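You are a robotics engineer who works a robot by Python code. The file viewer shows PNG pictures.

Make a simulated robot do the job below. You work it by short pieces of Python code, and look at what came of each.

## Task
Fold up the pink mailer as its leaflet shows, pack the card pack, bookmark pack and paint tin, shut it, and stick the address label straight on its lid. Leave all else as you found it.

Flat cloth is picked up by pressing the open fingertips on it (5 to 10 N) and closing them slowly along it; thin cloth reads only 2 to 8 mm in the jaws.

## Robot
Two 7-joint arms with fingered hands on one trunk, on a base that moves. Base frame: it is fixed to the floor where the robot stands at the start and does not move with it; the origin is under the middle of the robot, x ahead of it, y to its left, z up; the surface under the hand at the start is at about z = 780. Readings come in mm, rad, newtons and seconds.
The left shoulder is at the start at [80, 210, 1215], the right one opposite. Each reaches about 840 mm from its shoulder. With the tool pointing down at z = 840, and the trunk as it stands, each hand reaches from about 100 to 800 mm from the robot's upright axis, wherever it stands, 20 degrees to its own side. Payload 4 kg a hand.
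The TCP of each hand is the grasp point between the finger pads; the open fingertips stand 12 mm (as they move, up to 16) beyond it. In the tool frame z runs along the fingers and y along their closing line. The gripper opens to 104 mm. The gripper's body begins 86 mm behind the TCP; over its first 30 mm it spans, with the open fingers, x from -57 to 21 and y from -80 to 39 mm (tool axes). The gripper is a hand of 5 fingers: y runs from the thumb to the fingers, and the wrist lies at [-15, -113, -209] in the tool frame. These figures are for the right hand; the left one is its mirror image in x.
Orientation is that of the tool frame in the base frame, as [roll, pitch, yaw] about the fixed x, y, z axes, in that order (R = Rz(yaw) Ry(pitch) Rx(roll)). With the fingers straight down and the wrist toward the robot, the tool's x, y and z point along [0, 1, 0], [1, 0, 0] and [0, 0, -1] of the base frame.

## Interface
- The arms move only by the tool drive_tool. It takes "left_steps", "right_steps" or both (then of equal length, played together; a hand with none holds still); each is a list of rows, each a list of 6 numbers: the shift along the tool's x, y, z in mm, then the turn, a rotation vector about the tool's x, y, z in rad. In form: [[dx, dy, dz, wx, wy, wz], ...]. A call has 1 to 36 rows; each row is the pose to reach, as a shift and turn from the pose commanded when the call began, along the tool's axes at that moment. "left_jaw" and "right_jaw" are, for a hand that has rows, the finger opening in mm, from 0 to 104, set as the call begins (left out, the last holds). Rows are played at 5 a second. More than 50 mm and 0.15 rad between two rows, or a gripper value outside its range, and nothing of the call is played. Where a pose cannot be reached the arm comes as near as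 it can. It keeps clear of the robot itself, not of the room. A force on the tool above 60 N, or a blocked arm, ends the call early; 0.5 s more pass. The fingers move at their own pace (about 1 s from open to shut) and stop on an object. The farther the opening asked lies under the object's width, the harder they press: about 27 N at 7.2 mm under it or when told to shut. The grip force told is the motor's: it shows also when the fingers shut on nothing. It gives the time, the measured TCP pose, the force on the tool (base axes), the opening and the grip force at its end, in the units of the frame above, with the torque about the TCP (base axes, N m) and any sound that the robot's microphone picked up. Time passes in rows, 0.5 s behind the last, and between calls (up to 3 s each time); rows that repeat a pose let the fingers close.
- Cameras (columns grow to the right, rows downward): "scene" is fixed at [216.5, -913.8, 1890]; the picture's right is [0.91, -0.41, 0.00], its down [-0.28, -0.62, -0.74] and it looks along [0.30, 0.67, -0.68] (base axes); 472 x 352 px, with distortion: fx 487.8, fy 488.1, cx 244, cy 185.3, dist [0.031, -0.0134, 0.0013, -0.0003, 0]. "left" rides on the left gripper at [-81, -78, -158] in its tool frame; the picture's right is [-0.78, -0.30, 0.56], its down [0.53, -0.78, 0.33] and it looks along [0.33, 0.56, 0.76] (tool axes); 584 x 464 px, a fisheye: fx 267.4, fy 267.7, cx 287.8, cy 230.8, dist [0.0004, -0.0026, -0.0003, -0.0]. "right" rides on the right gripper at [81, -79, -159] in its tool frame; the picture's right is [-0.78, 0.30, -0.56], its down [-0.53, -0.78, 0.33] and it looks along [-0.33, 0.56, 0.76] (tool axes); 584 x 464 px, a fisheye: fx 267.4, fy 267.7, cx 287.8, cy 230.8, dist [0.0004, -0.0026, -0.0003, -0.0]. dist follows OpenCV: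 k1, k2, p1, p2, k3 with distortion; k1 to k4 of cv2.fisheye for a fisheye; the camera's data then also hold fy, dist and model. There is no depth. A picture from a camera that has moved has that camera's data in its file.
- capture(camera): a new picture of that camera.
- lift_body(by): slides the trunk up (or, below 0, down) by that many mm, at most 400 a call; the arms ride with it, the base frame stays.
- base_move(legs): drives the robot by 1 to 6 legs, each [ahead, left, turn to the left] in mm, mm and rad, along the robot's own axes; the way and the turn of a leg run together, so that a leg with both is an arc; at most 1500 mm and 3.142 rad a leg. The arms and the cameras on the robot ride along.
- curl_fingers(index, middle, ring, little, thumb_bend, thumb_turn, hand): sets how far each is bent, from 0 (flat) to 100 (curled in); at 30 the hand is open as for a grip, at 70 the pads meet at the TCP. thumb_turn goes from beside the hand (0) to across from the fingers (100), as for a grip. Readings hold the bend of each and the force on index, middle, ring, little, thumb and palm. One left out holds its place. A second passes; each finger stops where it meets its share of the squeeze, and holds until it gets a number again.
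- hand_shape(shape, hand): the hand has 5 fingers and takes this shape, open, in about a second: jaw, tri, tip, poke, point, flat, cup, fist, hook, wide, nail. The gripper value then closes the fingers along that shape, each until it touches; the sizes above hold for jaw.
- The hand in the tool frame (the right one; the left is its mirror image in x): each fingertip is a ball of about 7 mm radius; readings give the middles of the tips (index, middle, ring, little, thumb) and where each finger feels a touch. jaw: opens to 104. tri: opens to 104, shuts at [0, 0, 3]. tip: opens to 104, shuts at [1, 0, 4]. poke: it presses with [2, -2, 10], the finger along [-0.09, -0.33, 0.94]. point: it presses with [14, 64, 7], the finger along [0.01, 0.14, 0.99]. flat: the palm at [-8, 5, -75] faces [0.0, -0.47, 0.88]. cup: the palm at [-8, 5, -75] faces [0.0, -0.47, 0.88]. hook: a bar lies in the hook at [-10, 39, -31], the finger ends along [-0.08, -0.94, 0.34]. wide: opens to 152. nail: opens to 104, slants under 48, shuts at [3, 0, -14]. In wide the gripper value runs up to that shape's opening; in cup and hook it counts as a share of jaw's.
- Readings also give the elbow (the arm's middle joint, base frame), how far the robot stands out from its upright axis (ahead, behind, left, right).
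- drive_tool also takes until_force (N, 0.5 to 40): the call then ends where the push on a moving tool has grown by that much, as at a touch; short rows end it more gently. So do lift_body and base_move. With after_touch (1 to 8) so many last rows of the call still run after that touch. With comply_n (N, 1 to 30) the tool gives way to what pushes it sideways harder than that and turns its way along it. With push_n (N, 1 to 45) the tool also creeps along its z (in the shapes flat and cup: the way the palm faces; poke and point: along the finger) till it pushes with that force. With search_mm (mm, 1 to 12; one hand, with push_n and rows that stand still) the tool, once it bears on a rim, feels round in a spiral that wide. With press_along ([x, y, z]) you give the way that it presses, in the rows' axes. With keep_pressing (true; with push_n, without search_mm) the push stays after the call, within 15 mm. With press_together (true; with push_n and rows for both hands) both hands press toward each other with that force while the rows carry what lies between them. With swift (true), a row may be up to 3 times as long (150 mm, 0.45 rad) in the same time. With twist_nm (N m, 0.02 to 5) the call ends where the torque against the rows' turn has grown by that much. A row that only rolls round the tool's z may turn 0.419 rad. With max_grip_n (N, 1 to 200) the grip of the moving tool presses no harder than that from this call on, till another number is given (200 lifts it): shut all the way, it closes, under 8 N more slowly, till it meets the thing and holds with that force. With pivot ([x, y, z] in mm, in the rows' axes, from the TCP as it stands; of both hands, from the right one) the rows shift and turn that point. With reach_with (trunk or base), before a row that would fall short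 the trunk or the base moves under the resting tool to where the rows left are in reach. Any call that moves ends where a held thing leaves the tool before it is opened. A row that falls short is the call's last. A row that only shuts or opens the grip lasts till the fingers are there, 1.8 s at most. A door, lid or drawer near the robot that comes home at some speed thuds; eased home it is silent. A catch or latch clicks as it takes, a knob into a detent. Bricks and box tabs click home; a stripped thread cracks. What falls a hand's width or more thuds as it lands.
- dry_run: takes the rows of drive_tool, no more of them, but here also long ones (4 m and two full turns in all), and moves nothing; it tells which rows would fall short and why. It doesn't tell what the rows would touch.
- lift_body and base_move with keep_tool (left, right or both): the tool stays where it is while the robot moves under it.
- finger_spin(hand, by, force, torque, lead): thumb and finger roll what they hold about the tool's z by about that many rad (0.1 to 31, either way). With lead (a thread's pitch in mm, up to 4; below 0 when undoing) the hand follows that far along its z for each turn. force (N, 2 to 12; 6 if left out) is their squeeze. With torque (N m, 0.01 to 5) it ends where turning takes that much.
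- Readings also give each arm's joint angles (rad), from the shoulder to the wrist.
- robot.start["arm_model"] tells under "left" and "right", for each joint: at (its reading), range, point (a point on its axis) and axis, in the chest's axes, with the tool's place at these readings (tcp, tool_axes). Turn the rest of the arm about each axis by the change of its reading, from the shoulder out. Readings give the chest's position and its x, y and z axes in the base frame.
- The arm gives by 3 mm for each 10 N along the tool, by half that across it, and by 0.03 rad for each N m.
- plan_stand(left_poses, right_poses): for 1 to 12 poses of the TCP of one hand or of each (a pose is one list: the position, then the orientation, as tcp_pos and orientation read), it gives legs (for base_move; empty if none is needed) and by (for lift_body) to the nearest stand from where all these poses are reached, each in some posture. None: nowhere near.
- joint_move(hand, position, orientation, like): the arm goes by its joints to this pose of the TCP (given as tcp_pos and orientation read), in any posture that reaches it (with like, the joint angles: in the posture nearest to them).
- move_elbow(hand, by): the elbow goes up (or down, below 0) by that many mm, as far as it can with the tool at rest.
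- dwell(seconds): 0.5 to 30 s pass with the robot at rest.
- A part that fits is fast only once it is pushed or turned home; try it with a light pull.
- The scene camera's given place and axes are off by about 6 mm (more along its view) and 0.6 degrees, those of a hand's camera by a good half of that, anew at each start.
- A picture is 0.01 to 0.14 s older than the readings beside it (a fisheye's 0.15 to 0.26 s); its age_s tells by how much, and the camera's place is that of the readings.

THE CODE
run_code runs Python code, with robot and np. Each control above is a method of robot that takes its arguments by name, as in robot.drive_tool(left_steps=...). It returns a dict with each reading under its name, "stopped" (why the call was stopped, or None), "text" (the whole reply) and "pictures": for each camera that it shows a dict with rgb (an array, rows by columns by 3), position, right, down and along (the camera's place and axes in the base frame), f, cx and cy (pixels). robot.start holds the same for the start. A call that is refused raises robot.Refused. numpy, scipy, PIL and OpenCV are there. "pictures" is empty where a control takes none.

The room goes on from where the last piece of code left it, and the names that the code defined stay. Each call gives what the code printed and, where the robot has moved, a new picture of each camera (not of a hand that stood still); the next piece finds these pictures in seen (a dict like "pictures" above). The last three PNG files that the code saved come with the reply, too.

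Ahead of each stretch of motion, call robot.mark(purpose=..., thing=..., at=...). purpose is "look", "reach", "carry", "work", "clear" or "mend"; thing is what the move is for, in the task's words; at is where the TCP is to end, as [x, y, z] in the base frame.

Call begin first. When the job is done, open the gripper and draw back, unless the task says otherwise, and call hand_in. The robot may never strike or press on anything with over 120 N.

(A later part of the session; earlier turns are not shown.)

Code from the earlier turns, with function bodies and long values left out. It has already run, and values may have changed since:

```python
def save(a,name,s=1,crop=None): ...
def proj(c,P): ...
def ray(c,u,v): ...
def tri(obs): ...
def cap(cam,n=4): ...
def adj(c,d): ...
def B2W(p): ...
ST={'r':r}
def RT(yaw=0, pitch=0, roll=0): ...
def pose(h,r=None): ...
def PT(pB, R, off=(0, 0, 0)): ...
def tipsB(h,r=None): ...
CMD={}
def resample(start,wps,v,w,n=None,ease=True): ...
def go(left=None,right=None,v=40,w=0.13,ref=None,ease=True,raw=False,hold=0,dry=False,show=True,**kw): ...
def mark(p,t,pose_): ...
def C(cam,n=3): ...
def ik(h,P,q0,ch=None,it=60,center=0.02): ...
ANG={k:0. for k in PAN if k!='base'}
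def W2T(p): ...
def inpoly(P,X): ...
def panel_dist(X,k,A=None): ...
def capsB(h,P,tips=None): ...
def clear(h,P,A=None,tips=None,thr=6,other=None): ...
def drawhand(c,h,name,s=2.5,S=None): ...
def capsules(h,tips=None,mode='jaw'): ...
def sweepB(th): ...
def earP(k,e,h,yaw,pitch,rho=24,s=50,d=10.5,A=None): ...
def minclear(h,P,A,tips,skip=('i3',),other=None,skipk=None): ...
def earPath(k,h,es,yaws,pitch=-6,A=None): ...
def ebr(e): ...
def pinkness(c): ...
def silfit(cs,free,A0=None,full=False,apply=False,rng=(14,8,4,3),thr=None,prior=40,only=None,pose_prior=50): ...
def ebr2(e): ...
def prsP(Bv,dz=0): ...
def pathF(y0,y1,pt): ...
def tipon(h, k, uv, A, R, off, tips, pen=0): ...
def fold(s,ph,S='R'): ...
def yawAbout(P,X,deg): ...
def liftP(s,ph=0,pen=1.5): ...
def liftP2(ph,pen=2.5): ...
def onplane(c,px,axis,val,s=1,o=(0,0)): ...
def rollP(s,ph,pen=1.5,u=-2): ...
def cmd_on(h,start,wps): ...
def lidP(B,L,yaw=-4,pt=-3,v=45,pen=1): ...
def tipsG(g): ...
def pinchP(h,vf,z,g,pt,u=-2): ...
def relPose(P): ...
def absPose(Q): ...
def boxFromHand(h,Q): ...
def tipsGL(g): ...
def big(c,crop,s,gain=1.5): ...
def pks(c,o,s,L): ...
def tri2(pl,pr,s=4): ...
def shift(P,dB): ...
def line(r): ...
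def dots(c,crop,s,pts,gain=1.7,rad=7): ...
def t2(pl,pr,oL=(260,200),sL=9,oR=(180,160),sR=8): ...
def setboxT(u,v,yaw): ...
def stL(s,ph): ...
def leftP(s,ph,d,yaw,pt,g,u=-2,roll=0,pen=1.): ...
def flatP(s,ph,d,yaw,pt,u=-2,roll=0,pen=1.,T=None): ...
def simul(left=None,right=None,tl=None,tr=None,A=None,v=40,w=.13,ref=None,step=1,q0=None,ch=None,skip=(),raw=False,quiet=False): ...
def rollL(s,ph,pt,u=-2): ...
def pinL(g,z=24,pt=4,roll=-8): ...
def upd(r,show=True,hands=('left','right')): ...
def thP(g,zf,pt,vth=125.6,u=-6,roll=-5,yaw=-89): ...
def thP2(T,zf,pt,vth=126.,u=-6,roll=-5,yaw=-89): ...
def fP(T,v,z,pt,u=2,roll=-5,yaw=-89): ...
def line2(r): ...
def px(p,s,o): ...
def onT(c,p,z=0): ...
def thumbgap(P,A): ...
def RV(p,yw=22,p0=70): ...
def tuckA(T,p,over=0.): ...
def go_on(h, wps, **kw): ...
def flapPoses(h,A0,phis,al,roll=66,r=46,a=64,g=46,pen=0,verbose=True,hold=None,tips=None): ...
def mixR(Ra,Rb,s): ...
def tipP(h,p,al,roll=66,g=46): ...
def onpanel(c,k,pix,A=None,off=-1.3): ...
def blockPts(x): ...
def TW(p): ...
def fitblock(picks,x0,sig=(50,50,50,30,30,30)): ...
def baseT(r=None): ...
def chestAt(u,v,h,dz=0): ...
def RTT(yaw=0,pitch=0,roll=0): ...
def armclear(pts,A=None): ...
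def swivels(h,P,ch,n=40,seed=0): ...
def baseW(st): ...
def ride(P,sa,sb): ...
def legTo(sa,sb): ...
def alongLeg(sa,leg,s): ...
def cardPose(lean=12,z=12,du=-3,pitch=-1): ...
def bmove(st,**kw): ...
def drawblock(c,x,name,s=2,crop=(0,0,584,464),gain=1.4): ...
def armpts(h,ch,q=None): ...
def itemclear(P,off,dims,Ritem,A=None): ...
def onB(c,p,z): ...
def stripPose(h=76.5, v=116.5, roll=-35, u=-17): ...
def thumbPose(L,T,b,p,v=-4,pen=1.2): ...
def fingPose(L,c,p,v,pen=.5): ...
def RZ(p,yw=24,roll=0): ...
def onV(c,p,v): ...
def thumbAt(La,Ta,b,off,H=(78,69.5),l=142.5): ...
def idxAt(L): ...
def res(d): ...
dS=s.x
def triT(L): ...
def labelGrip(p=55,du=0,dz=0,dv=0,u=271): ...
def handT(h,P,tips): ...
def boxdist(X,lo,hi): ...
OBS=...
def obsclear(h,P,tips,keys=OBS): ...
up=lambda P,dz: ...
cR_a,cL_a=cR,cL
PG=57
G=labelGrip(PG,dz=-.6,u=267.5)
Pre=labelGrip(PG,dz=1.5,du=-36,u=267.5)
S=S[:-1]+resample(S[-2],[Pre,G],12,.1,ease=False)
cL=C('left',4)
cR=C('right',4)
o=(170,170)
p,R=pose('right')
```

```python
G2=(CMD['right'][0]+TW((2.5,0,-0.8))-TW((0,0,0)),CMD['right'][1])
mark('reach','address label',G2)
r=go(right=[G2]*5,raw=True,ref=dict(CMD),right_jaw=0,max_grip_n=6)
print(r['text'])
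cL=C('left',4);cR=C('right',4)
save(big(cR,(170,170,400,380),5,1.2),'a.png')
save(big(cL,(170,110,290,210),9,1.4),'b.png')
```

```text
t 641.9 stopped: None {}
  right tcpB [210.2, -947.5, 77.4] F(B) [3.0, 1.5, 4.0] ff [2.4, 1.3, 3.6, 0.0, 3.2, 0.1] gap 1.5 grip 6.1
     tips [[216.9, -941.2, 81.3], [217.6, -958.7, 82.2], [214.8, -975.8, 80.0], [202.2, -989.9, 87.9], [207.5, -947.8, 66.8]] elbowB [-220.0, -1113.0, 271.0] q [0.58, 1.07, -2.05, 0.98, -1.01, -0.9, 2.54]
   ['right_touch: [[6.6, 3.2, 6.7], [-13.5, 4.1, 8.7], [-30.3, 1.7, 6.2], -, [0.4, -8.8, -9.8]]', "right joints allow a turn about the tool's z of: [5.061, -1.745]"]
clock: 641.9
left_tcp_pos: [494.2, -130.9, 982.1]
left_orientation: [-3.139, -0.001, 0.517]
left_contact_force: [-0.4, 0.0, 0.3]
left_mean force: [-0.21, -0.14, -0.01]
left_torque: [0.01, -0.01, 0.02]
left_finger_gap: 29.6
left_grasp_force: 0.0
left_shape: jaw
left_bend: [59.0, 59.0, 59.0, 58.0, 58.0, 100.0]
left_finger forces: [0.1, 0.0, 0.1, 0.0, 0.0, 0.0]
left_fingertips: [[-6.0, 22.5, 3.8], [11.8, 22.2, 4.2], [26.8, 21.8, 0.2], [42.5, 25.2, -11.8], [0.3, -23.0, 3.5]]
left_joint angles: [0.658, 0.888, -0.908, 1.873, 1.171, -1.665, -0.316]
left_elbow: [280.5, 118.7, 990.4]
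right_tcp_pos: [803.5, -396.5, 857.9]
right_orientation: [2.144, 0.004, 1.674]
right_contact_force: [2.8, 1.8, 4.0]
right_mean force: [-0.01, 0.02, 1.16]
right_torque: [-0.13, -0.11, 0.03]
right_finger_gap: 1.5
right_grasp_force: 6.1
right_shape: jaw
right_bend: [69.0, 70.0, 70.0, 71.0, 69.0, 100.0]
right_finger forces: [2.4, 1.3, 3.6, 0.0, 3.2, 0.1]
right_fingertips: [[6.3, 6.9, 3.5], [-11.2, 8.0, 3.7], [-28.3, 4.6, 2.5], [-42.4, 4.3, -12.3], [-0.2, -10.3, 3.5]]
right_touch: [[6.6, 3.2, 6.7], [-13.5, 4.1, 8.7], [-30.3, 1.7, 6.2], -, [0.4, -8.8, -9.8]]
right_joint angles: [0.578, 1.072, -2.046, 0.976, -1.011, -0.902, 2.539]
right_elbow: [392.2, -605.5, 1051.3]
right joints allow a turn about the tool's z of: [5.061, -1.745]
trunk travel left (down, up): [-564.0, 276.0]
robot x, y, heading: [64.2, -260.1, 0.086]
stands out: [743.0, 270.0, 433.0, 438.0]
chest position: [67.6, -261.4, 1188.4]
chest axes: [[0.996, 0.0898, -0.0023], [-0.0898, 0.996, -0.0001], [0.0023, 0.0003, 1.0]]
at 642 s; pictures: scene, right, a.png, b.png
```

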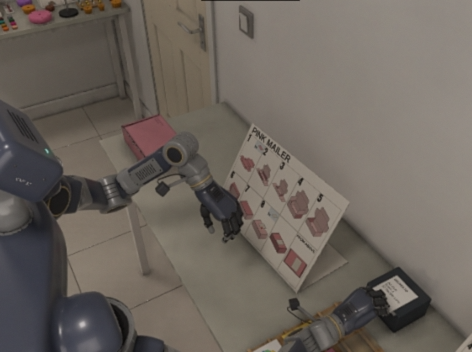

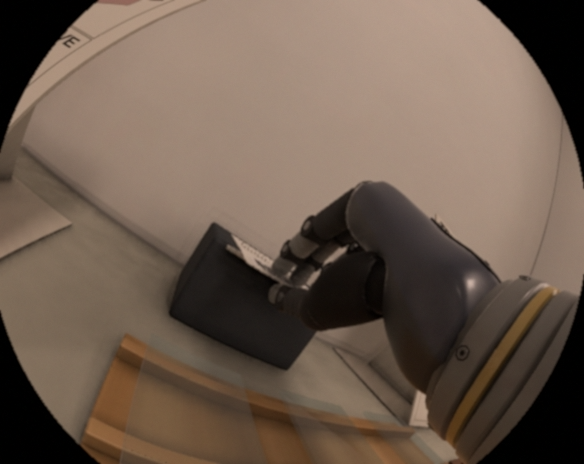

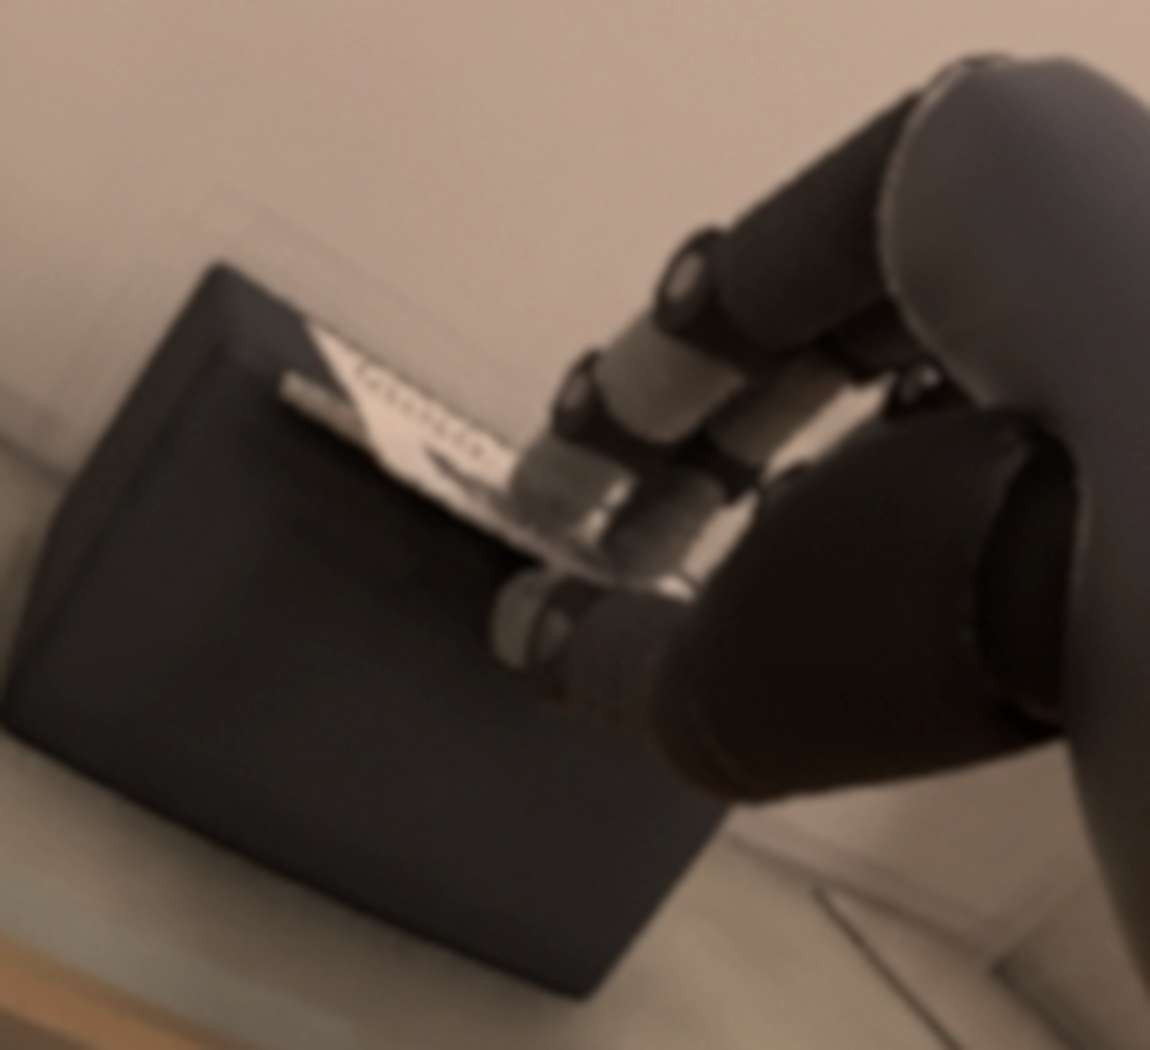

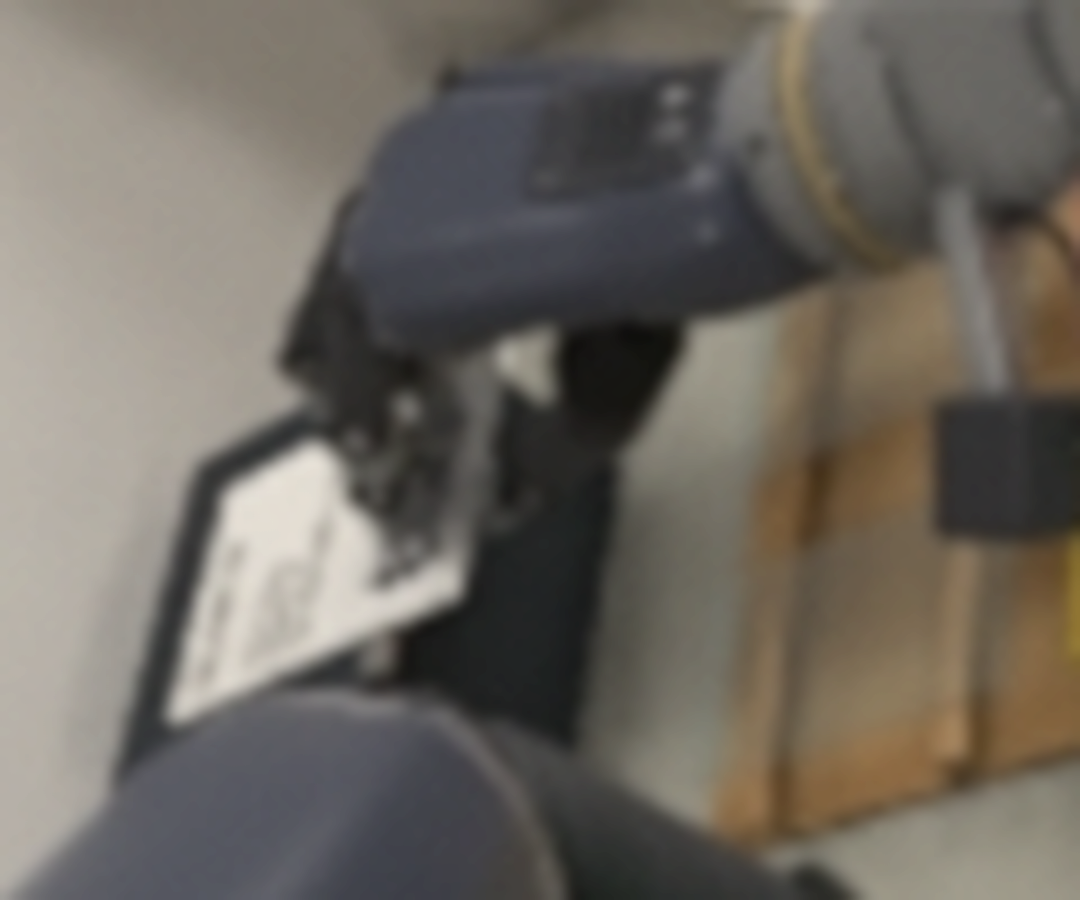

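```python
def TP(u,v,z,p,yaw=0,roll=0): return (TW((u,v,z)),RTT(yaw,p,roll))
t0=W2T(CMD['right'][0]);print(t0)
v0=t0[1]
W=[TP(t0[0]-0.5,v0,t0[2]+3,57),TP(t0[0]-1.5,v0,t0[2]+8,57.5),TP(t0[0]-3,v0,t0[2]+15,59),TP(t0[0]-5,v0,t0[2]+24,61),TP(t0[0]-8,v0,t0[2]+35,63.5),TP(t0[0]-12,v0,t0[2]+47,66),TP(t0[0]-17,v0,t0[2]+58,68.5),TP(t0[0]-20,v0,t0[2]+64,70)]
for P in W: print(W2T(P[0]).round(1),obsclear('right',P,tipsG(1.5),['rack']))
d=go(right=W,raw=True,ref=dict(CMD),dry=True)
if 'every row' in d['text']:
    mark('carry','address label',W[-1])
    r=go(right=W,raw=True,ref=dict(CMD))
    print([l for l in r['text'].split('\n') if l.startswith('right_f') or 'touch' in l])
    cL=C('left',4);cR=C('right',4)
    save(big(cR,(120,120,400,400),4,1.2),'a.png')
    save(big(cL,(140,90,300,220),7,1.4),'b.png')
```

```text
[ 267.06465301 -785.80009121   74.80623662]
[ 266.6 -785.8   77.8] {'rack': (28, 'wrist2')}
[ 265.6 -785.8   82.8] {'rack': (30, 'wrist2')}
[ 264.1 -785.8   89.8] {'rack': (29, 'wrist2')}
[ 262.1 -785.8   98.8] {'rack': (28, 'wrist2')}
[ 259.1 -785.8  109.8] {'rack': (25, 'wrist2')}
[ 255.1 -785.8  121.8] {'rack': (24, 'wrist2')}
[ 250.1 -785.8  132.8] {'rack': (22, 'wrist2')}
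[ 247.1 -785.8  138.8] {'rack': (20, 'wrist2')}
8 rows: every row is in reach
right fingertips at the last pose, as now bent (base frame): [[789.0, -393.0, 925.0], [791.0, -410.0, 926.0], [790.0, -427.0, 924.0], [778.0, -443.0, 928.0], [783.0, -400.0, 909.0]]
t 644.0 stopped: None {}
  right tcpB [189.9, -948.3, 141.8] F(B) [-0.4, -0.7, -0.2] ff [2.3, 1.0, 0.0, 0.0, 3.7, 0.1] gap 0.0 grip 5.7
     tips [[195.1, -943.4, 145.1], [196.4, -959.7, 145.0], [191.0, -976.5, 143.8], [179.3, -990.2, 147.5], [188.8, -948.3, 134.6]] elbowB [-233.0, -1130.0, 279.0] q [0.65, 1.09, -2.06, 1.1, -1.14, -1.11, 2.56]
   ['right_touch: [[5.3, -1.6, 3.6], [-11.5, -0.1, 3.2], -, -, [-0.7, -2.6, 2.0]]', "right joints allow a turn about the tool's z of: [5.411, -2.269]"]
['right_finger_gap: 0.0', 'right_finger forces: [2.3, 1.0, 0.0, 0.0, 3.7, 0.1]', 'right_fingertips: [[5.0, 4.9, 3.7], [-11.3, 5.3, 5.0], [-28.1, 2.3, 0.4], [-41.9, 1.8, -11.9], [0.0, -7.1, 1.5]]', 'right_touch: [[5.3, -1.6, 3.6], [-11.5, -0.1, 3.2], -, -, [-0.7, -2.6, 2.0]]']
at 644 s; pictures: scene, right, a.png, b.png
```

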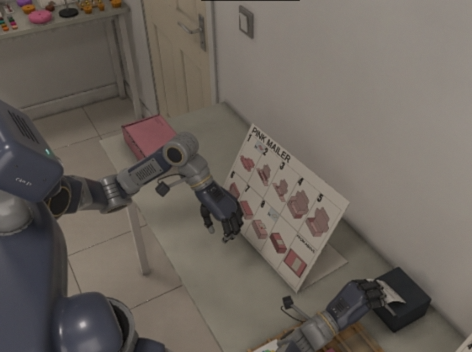

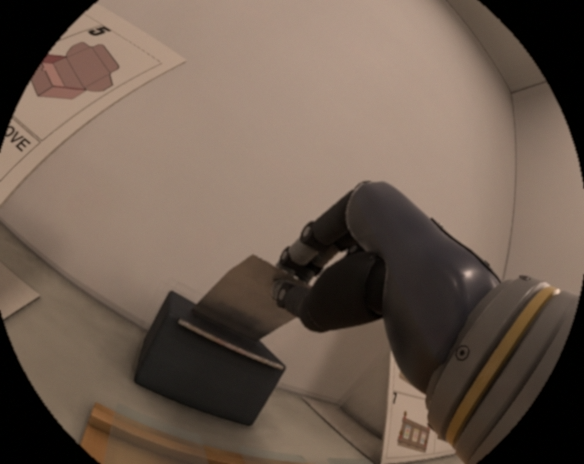

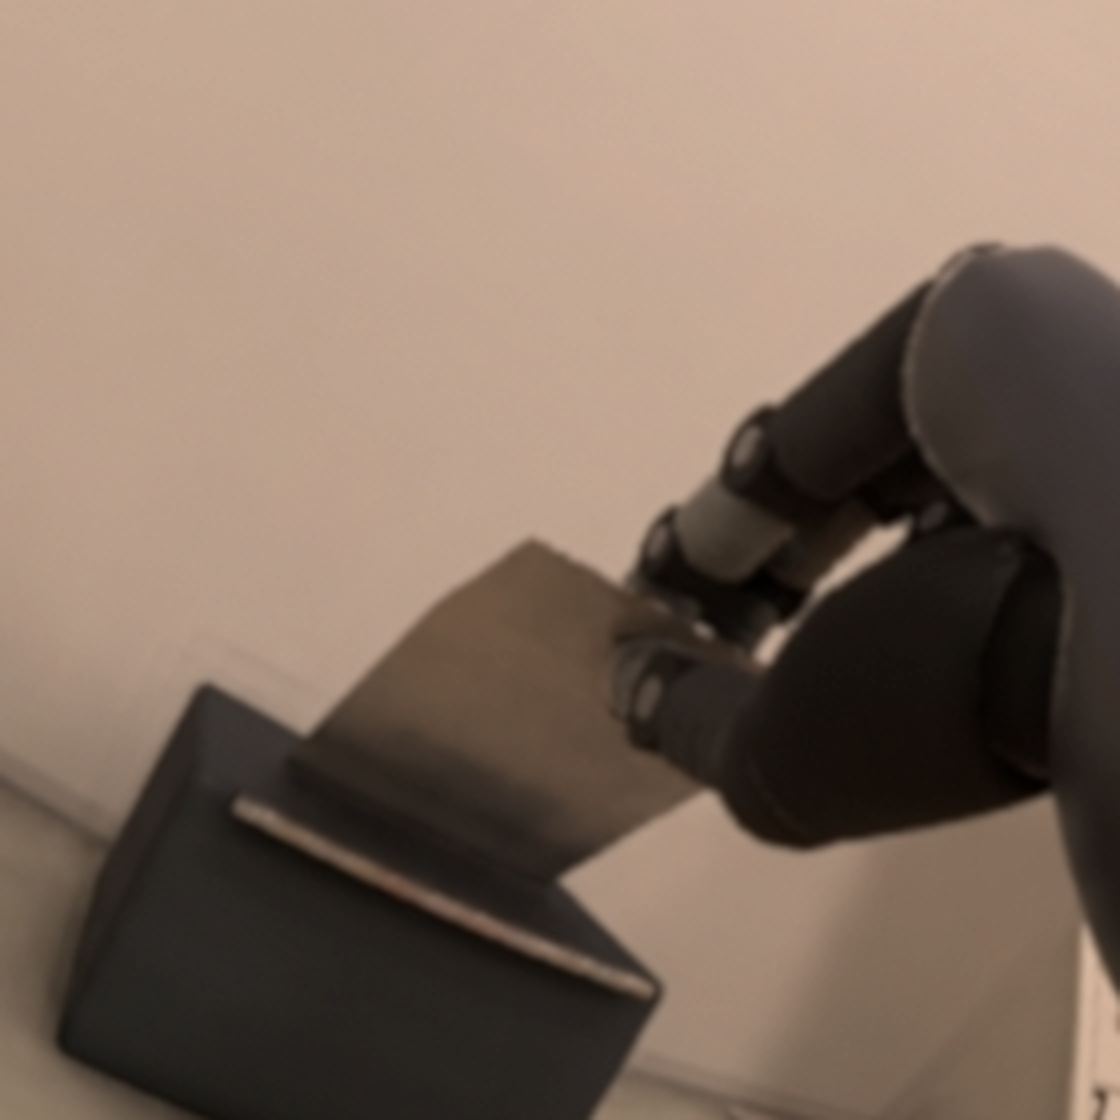

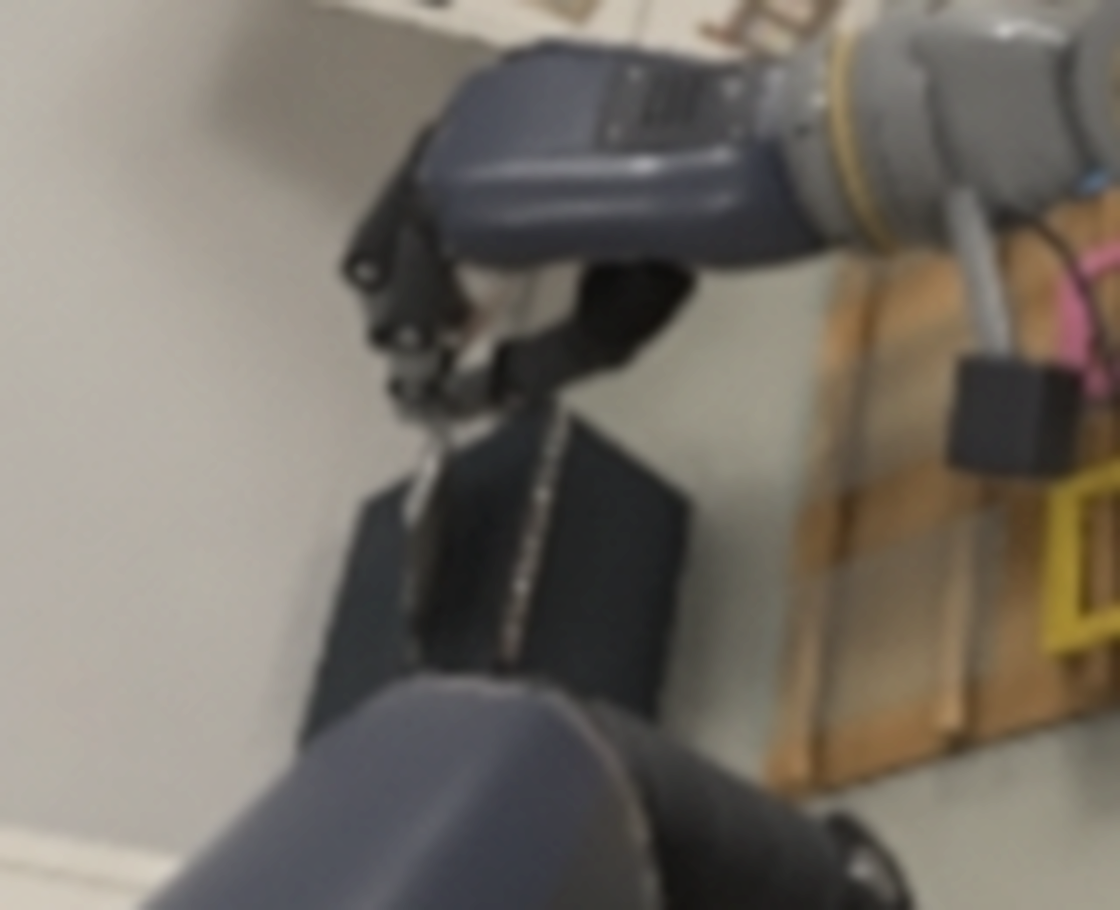

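```python
cR=C('right',10);cL=C('left',10);cSc=adj(cap('scene',10),dS)
cR_b,cL_b,cS_b=cR,cL,cSc
save(big(cR,(225,235,335,335),11,2.2),'a.png')
save(big(cSc,(350,255,440,335),13,1.6),'b.png')
save(big(cL,(180,120,240,200),14,1.9),'c.png')
```

```text
at 644 s; pictures: a.png, b.png, c.png
```

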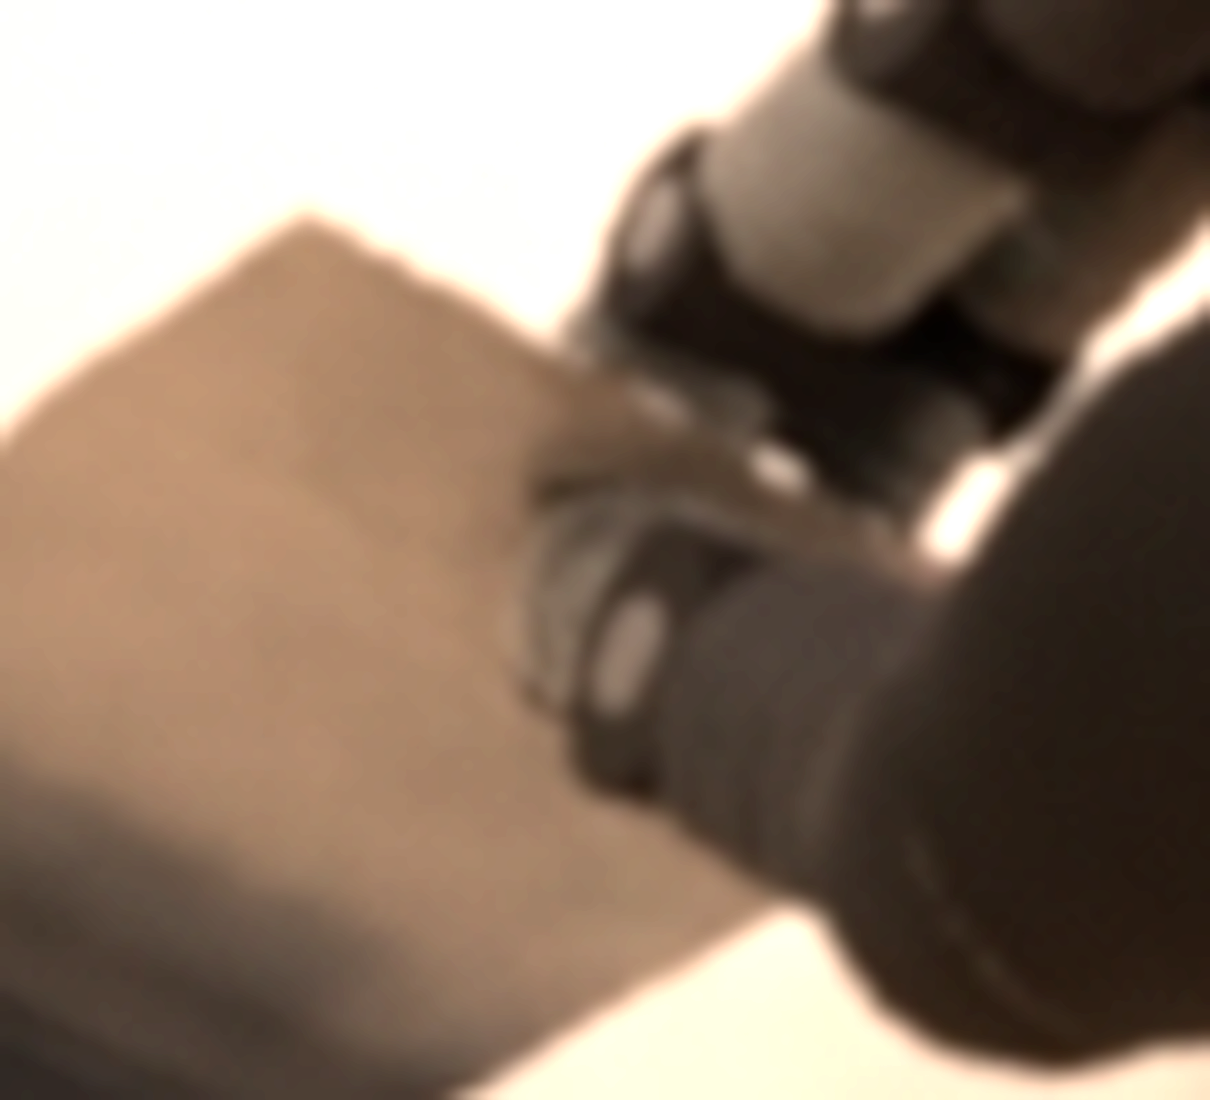

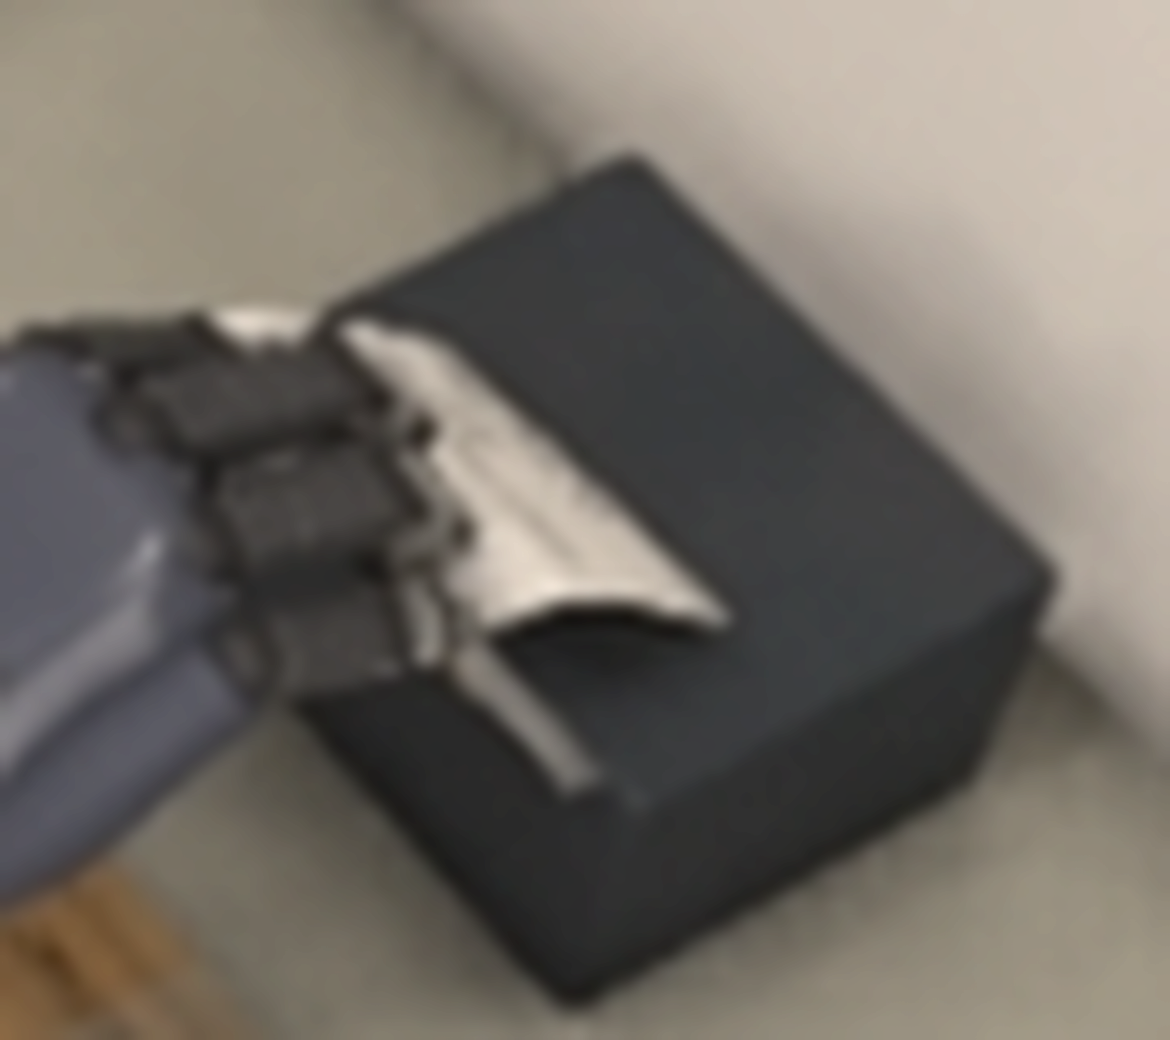

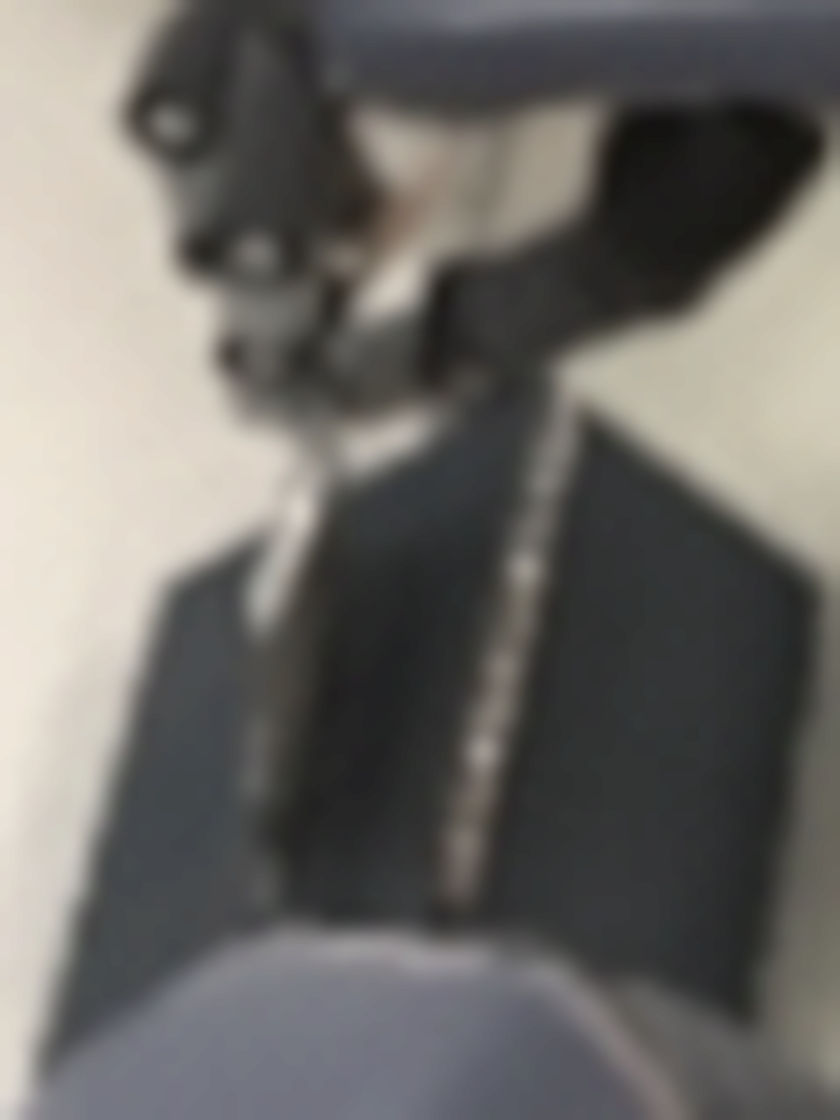

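```python
oS=(350,255)
print('far-right',triT([(cR,*px((530,895),4,(120,120))),(cSc,*px((728,622),13,oS))]))
print('far-left',triT([(cR,*px((288,770),4,(120,120))),(cSc,*px((440,335),13,oS))]))
def onPlaneT(c,p,v):
    d=ray(c,*p);o=np.array(c['position']);oT=W2T(o);dT=W2T(o+d)-oT;return oT+dT*(v-oT[1])/dT[1]
print('left edge on v=-749')
for p in [(533,538),(480,570),(432,605),(370,675),(310,735),(288,770)]:
    print(p,onPlaneT(cR,px(p,4,(120,120)),-749).round(1))
print('right edge on v=-826')
for p in [(710,790),(640,828),(560,878)]:
    print(p,onPlaneT(cR,px(p,4,(120,120)),-826).round(1))
for p in [(490,632),(560,600),(640,598),(728,622)]:
    print('S',p,onPlaneT(cSc,px(p,13,oS),-826).round(1))
print('tips',W2T(B2W(tipsB('right'))).round(1))
save(big(cR,(160,240,310,400),7,2.6),'a.png')
```

```text
far-right (array([ 330.9, -823. ,   72.6]), [array([0., 0.]), array([-0.,  0.])])
far-left (array([ 325.2, -748.9,   76.7]), [array([-1.2, -2.4]), array([0.3, 1. ])])
left edge on v=-749
(533, 538) [ 232.3 -749.   141.3]
(480, 570) [ 250.9 -749.   134.3]
(432, 605) [ 269.1 -749.   125.4]
(370, 675) [ 286.4 -749.   107.4]
(310, 735) [ 311.2 -749.    87.2]
(288, 770) [ 314.2 -749.    77.2]
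right edge on v=-826
(710, 790) [ 281.2 -826.   119.7]
(640, 828) [ 301.4 -826.   103.8]
(560, 878) [ 326.3 -826.    80.9]
S (490, 632) [ 253.3 -826.   131.2]
S (560, 600) [ 271.  -826.   128.2]
S (640, 598) [ 295.2 -826.   110.8]
S (728, 622) [ 325.9 -826.    80.1]
tips [[ 251.8 -780.4  145.1]
 [ 253.1 -796.7  145. ]
 [ 247.7 -813.5  143.8]
 [ 236.  -827.2  147.5]
 [ 245.5 -785.3  134.6]]
at 644 s; pictures: a.png
```

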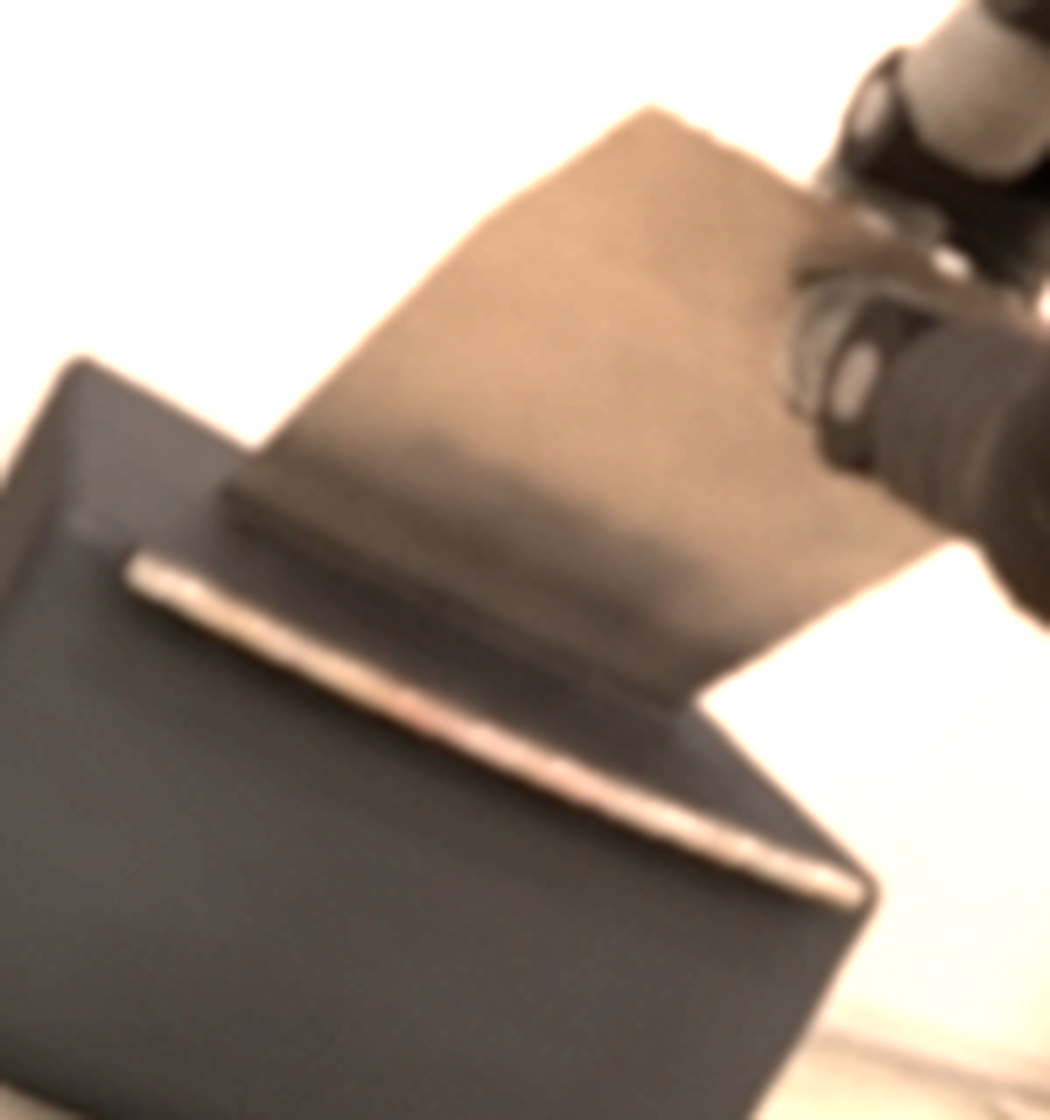

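```python
tipsHold=np.array(ST['r']['right_fingertips'])
def placeR(uB,zB,p,vB=-17,yaw=0): return PT((uB,vB,zB),RT(yaw,p,0),(0,-1.3,2.7))
for p in (58,62,66,70):
    for z in (86,90,94):
        P=placeR(-36,z,p);print(p,z,minclear('right',P,ANG,tipsHold),minclear('right',P,ANG,tipsG(6)),end=' | ')
    print()
def pressL(uB,zB,yaw=-90,vB=-19,p=0,roll=0): return PT((uB,vB,zB),RT(yaw,p,roll),(2.7,0,4))
qr=np.array(ST['r']['right_joint angles']);ql=np.array(ST['r']['left_joint angles'])
for st in [(-450,250,0),(-480,250,0),(-480,300,0),(-480,200,0),(-500,250,0),(-480,150,0)]:
    ch=chestAt(*st,0);s=str(st)
    q=qr
    for P in (placeR(-20,170,72),placeR(-20,140,66),placeR(-36,88,62),placeR(-90,100,62)):
        q,ep,er,mg,pts=ik('right',P,q,ch,it=40);s+=' R %.0f %.2f wr%s'%(ep+300*er,mg,(W2T(B2W(pts[5]))[:2]-st[:2]).round().astype(int).tolist())
    q=ql
    for P in (pressL(45,76),pressL(-38,74)):
        q,ep,er,mg,pts=ik('left',P,q,ch,it=40);s+=' L %.0f %.2f'%(ep+300*er,mg)
    print(s,q.round(2))
```

```text
58 86 (3, 'L:t2') (0, 'L:t3') | 58 90 (7, 'L:t2') (4, 'L:t3') | 58 94 (11, 'L:t2') (8, 'L:t3') | 
62 86 (1, 'L:t2') (-1, 'L:t2') | 62 90 (5, 'L:t2') (3, 'L:t2') | 62 94 (9, 'L:t2') (7, 'L:t2') | 
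66 86 (-1, 'L:t2') (-3, 'L:t2') | 66 90 (3, 'L:t2') (1, 'L:t2') | 66 94 (7, 'L:t2') (5, 'L:t2') | 
70 86 (-3, 'L:t2') (-5, 'L:t2') | 70 90 (1, 'L:t2') (-1, 'L:t2') | 70 94 (5, 'L:t2') (3, 'L:t2') | 
(-450, 250, 0) R 0 0.23 wr[250, -119] R 0 0.21 wr[247, -119] R 0 0.11 wr[230, -119] R 34 0.00 wr[188, -115] L 0 0.77 L 0 0.79 [ 0.1   0.94 -1.1   1.25  1.22 -1.22 -0.69]
(-480, 250, 0) R 0 0.36 wr[280, -119] R 0 0.34 wr[277, -119] R 0 0.24 wr[260, -119] R 0 0.03 wr[206, -119] L 0 0.55 L 0 0.78 [ 0.05  0.98 -1.03  1.11  1.25 -1.23 -0.78]
(-480, 300, 0) R 0 0.27 wr[280, -169] R 0 0.25 wr[277, -169] R 0 0.15 wr[260, -169] R 41 0.00 wr[220, -171] L 0 0.33 L 0 0.82 [-0.12  1.02 -0.96  0.97  1.21 -1.19 -0.76]
(-480, 200, 0) R 0 0.51 wr[280, -69] R 0 0.49 wr[277, -69] R 0 0.38 wr[260, -69] R 0 0.17 wr[206, -69] L 0 0.69 L 0 0.74 [ 0.21  0.96 -1.09  1.21  1.29 -1.27 -0.82]
(-500, 250, 0) R 0 0.45 wr[300, -119] R 0 0.44 wr[297, -119] R 0 0.33 wr[280, -119] R 0 0.11 wr[226, -119] L 0 0.35 L 0 0.77 [ 0.    1.01 -0.97  1.    1.26 -1.24 -0.85]
(-480, 150, 0) R 0 0.75 wr[280, -19] R 0 0.78 wr[277, -19] R 0 0.64 wr[260, -19] R 0 0.37 wr[206, -19] L 0 0.68 L 0 0.70 [ 0.37  0.95 -1.14  1.28  1.34 -1.3  -0.89]
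at 644 s; pictures: none, as the robot has not moved
```

```python
W=[TP(240,v0,166,73),TP(200,v0+8,182,75),TP(35,-705,185,75)]
d=go(right=W,v=28,w=.08,ref=dict(CMD),dry=True)
if 'every row' in d['text']:
    mark('carry','address label',W[-1])
    r=go(right=W,v=28,w=.08,ref=dict(CMD))
    print([l for l in r['text'].split('\n') if l.startswith('right_f') or 'touch' in l])
    cL=C('left',6);cR=C('right',6)
    save(big(cR,(160,220,360,400),6,1.6),'a.png')
    save(big(cL,(200,60,400,230),6,1.4),'b.png')
```

```text
11 rows: every row is in reach
right fingertips at the last pose, as now bent (base frame): [[568.0, -335.0, 969.0], [570.0, -351.0, 970.0], [567.0, -368.0, 968.0], [557.0, -383.0, 971.0], [564.0, -340.0, 958.0]]
t 646.6 stopped: None {}
  right tcpB [-22.7, -867.4, 184.4] F(B) [-0.0, 0.5, 0.4] ff [2.9, 1.3, 0.0, 0.0, 3.8, 0.0] gap 0.0 grip 6.2
     tips [[-17.6, -862.1, 186.2], [-16.5, -878.7, 188.2], [-21.7, -895.5, 186.6], [-33.7, -909.3, 189.4], [-22.7, -868.3, 177.5]] elbowB [-297.0, -1160.0, 240.0] q [0.92, 0.94, -2.38, 1.83, -1.34, -1.58, 2.03]
   ['right_touch: [[6.3, -1.9, 2.6], [-11.6, -1.4, 3.5], -, -, [-0.1, -2.0, 3.0]]', "right joints allow a turn about the tool's z of: [2.094, -1.396]"]
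['right_finger_gap: 0.0', 'right_finger forces: [2.9, 1.3, 0.0, 0.0, 3.8, 0.0]', 'right_fingertips: [[5.3, 3.1, 4.4], [-11.3, 5.3, 5.0], [-28.1, 2.3, 0.4], [-41.9, 1.8, -11.9], [-0.9, -6.7, 1.8]]', 'right_touch: [[6.3, -1.9, 2.6], [-11.6, -1.4, 3.5], -, -, [-0.1, -2.0, 3.0]]']
at 647 s; pictures: scene, right, a.png, b.png
```

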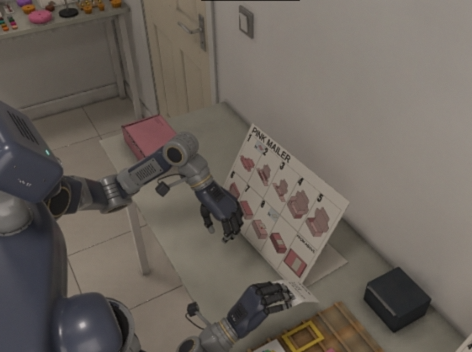

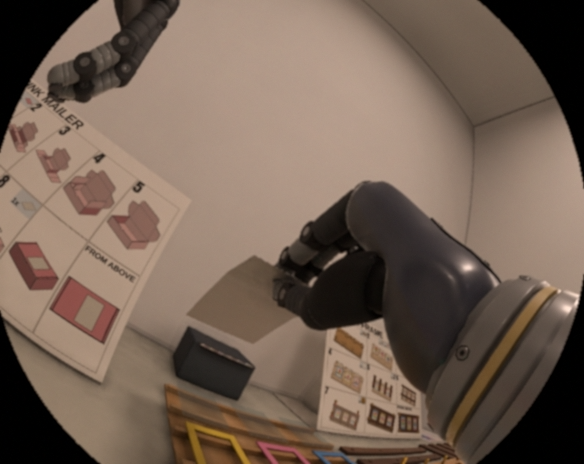

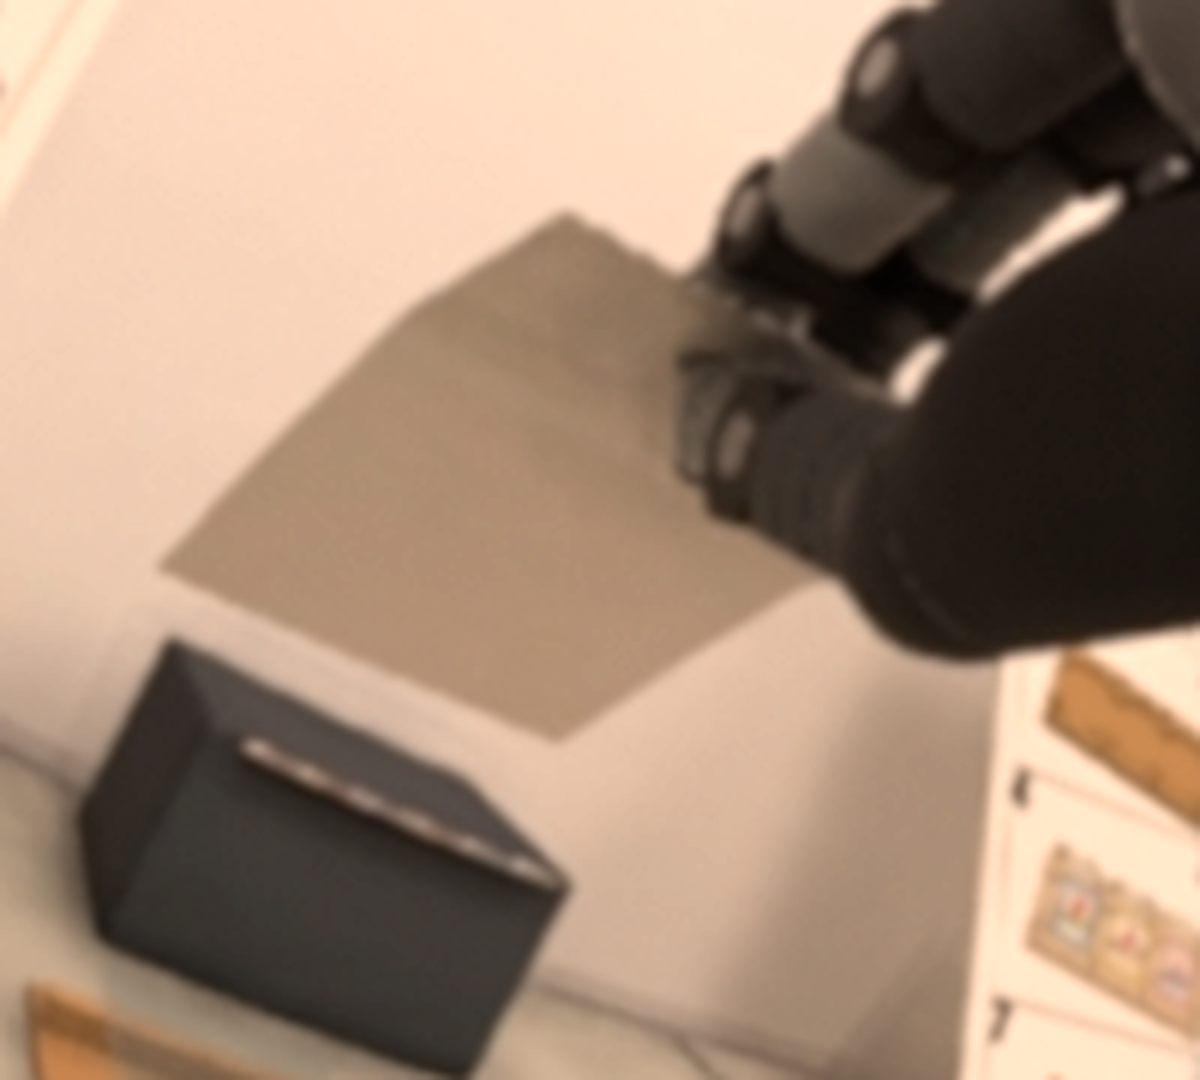

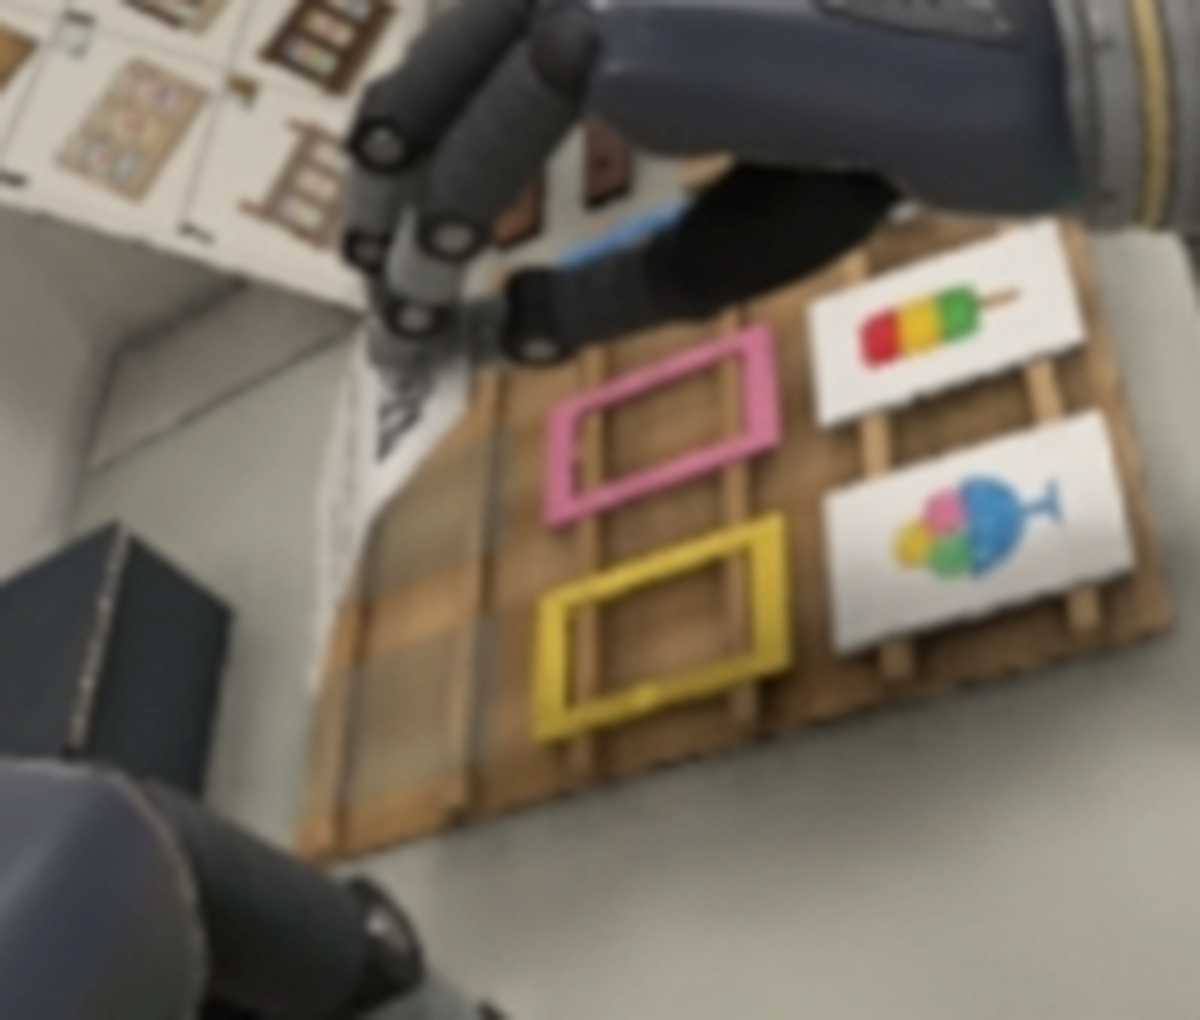

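```python
cSc=adj(cap('scene',8),dS)
cR_c,cL_c,cS_c=cR,cL,cSc
oR=(160,220);oL=(200,60)
p,R=pose('right')
for nm,a,b in [('near-left',(568,210),(467,408)),('j1',(408,315),(372,522)),('j2',(272,445),(337,605)),('far-left',(158,570),(313,695))]:
    X,e=tri([(cR,*px(a,6,oR)),(cL,*px(b,6,oL))]);print(nm,W2T(X).round(1),'tool',((X-p)@R).round(1),e)
save(big(cSc,(255,260,335,320),14,1.6),'a.png')
save(big(cL,(240,105,290,185),14,1.4),'b.png')
```

```text
near-left [  21.3 -671.7  185.1] tool [ 32.9  -2.6 -12.4] [array([ 1.5, -0.3]), array([0. , 0.8])]
j1 [  56.7 -669.7  170.1] tool [34.9 -7.7 25.7] [array([-0.1,  0. ]), array([-0., -0.])]
j2 [  83.4 -669.5  148.9] tool [ 35.2 -21.2  57. ] [array([ 2.1, -0.4]), array([0.3, 1.3])]
far-left [ 112.3 -669.1  123. ] tool [ 35.7 -38.6  91.7] [array([ 2.3, -0.4]), array([0.4, 1.4])]
at 647 s; pictures: a.png, b.png
```

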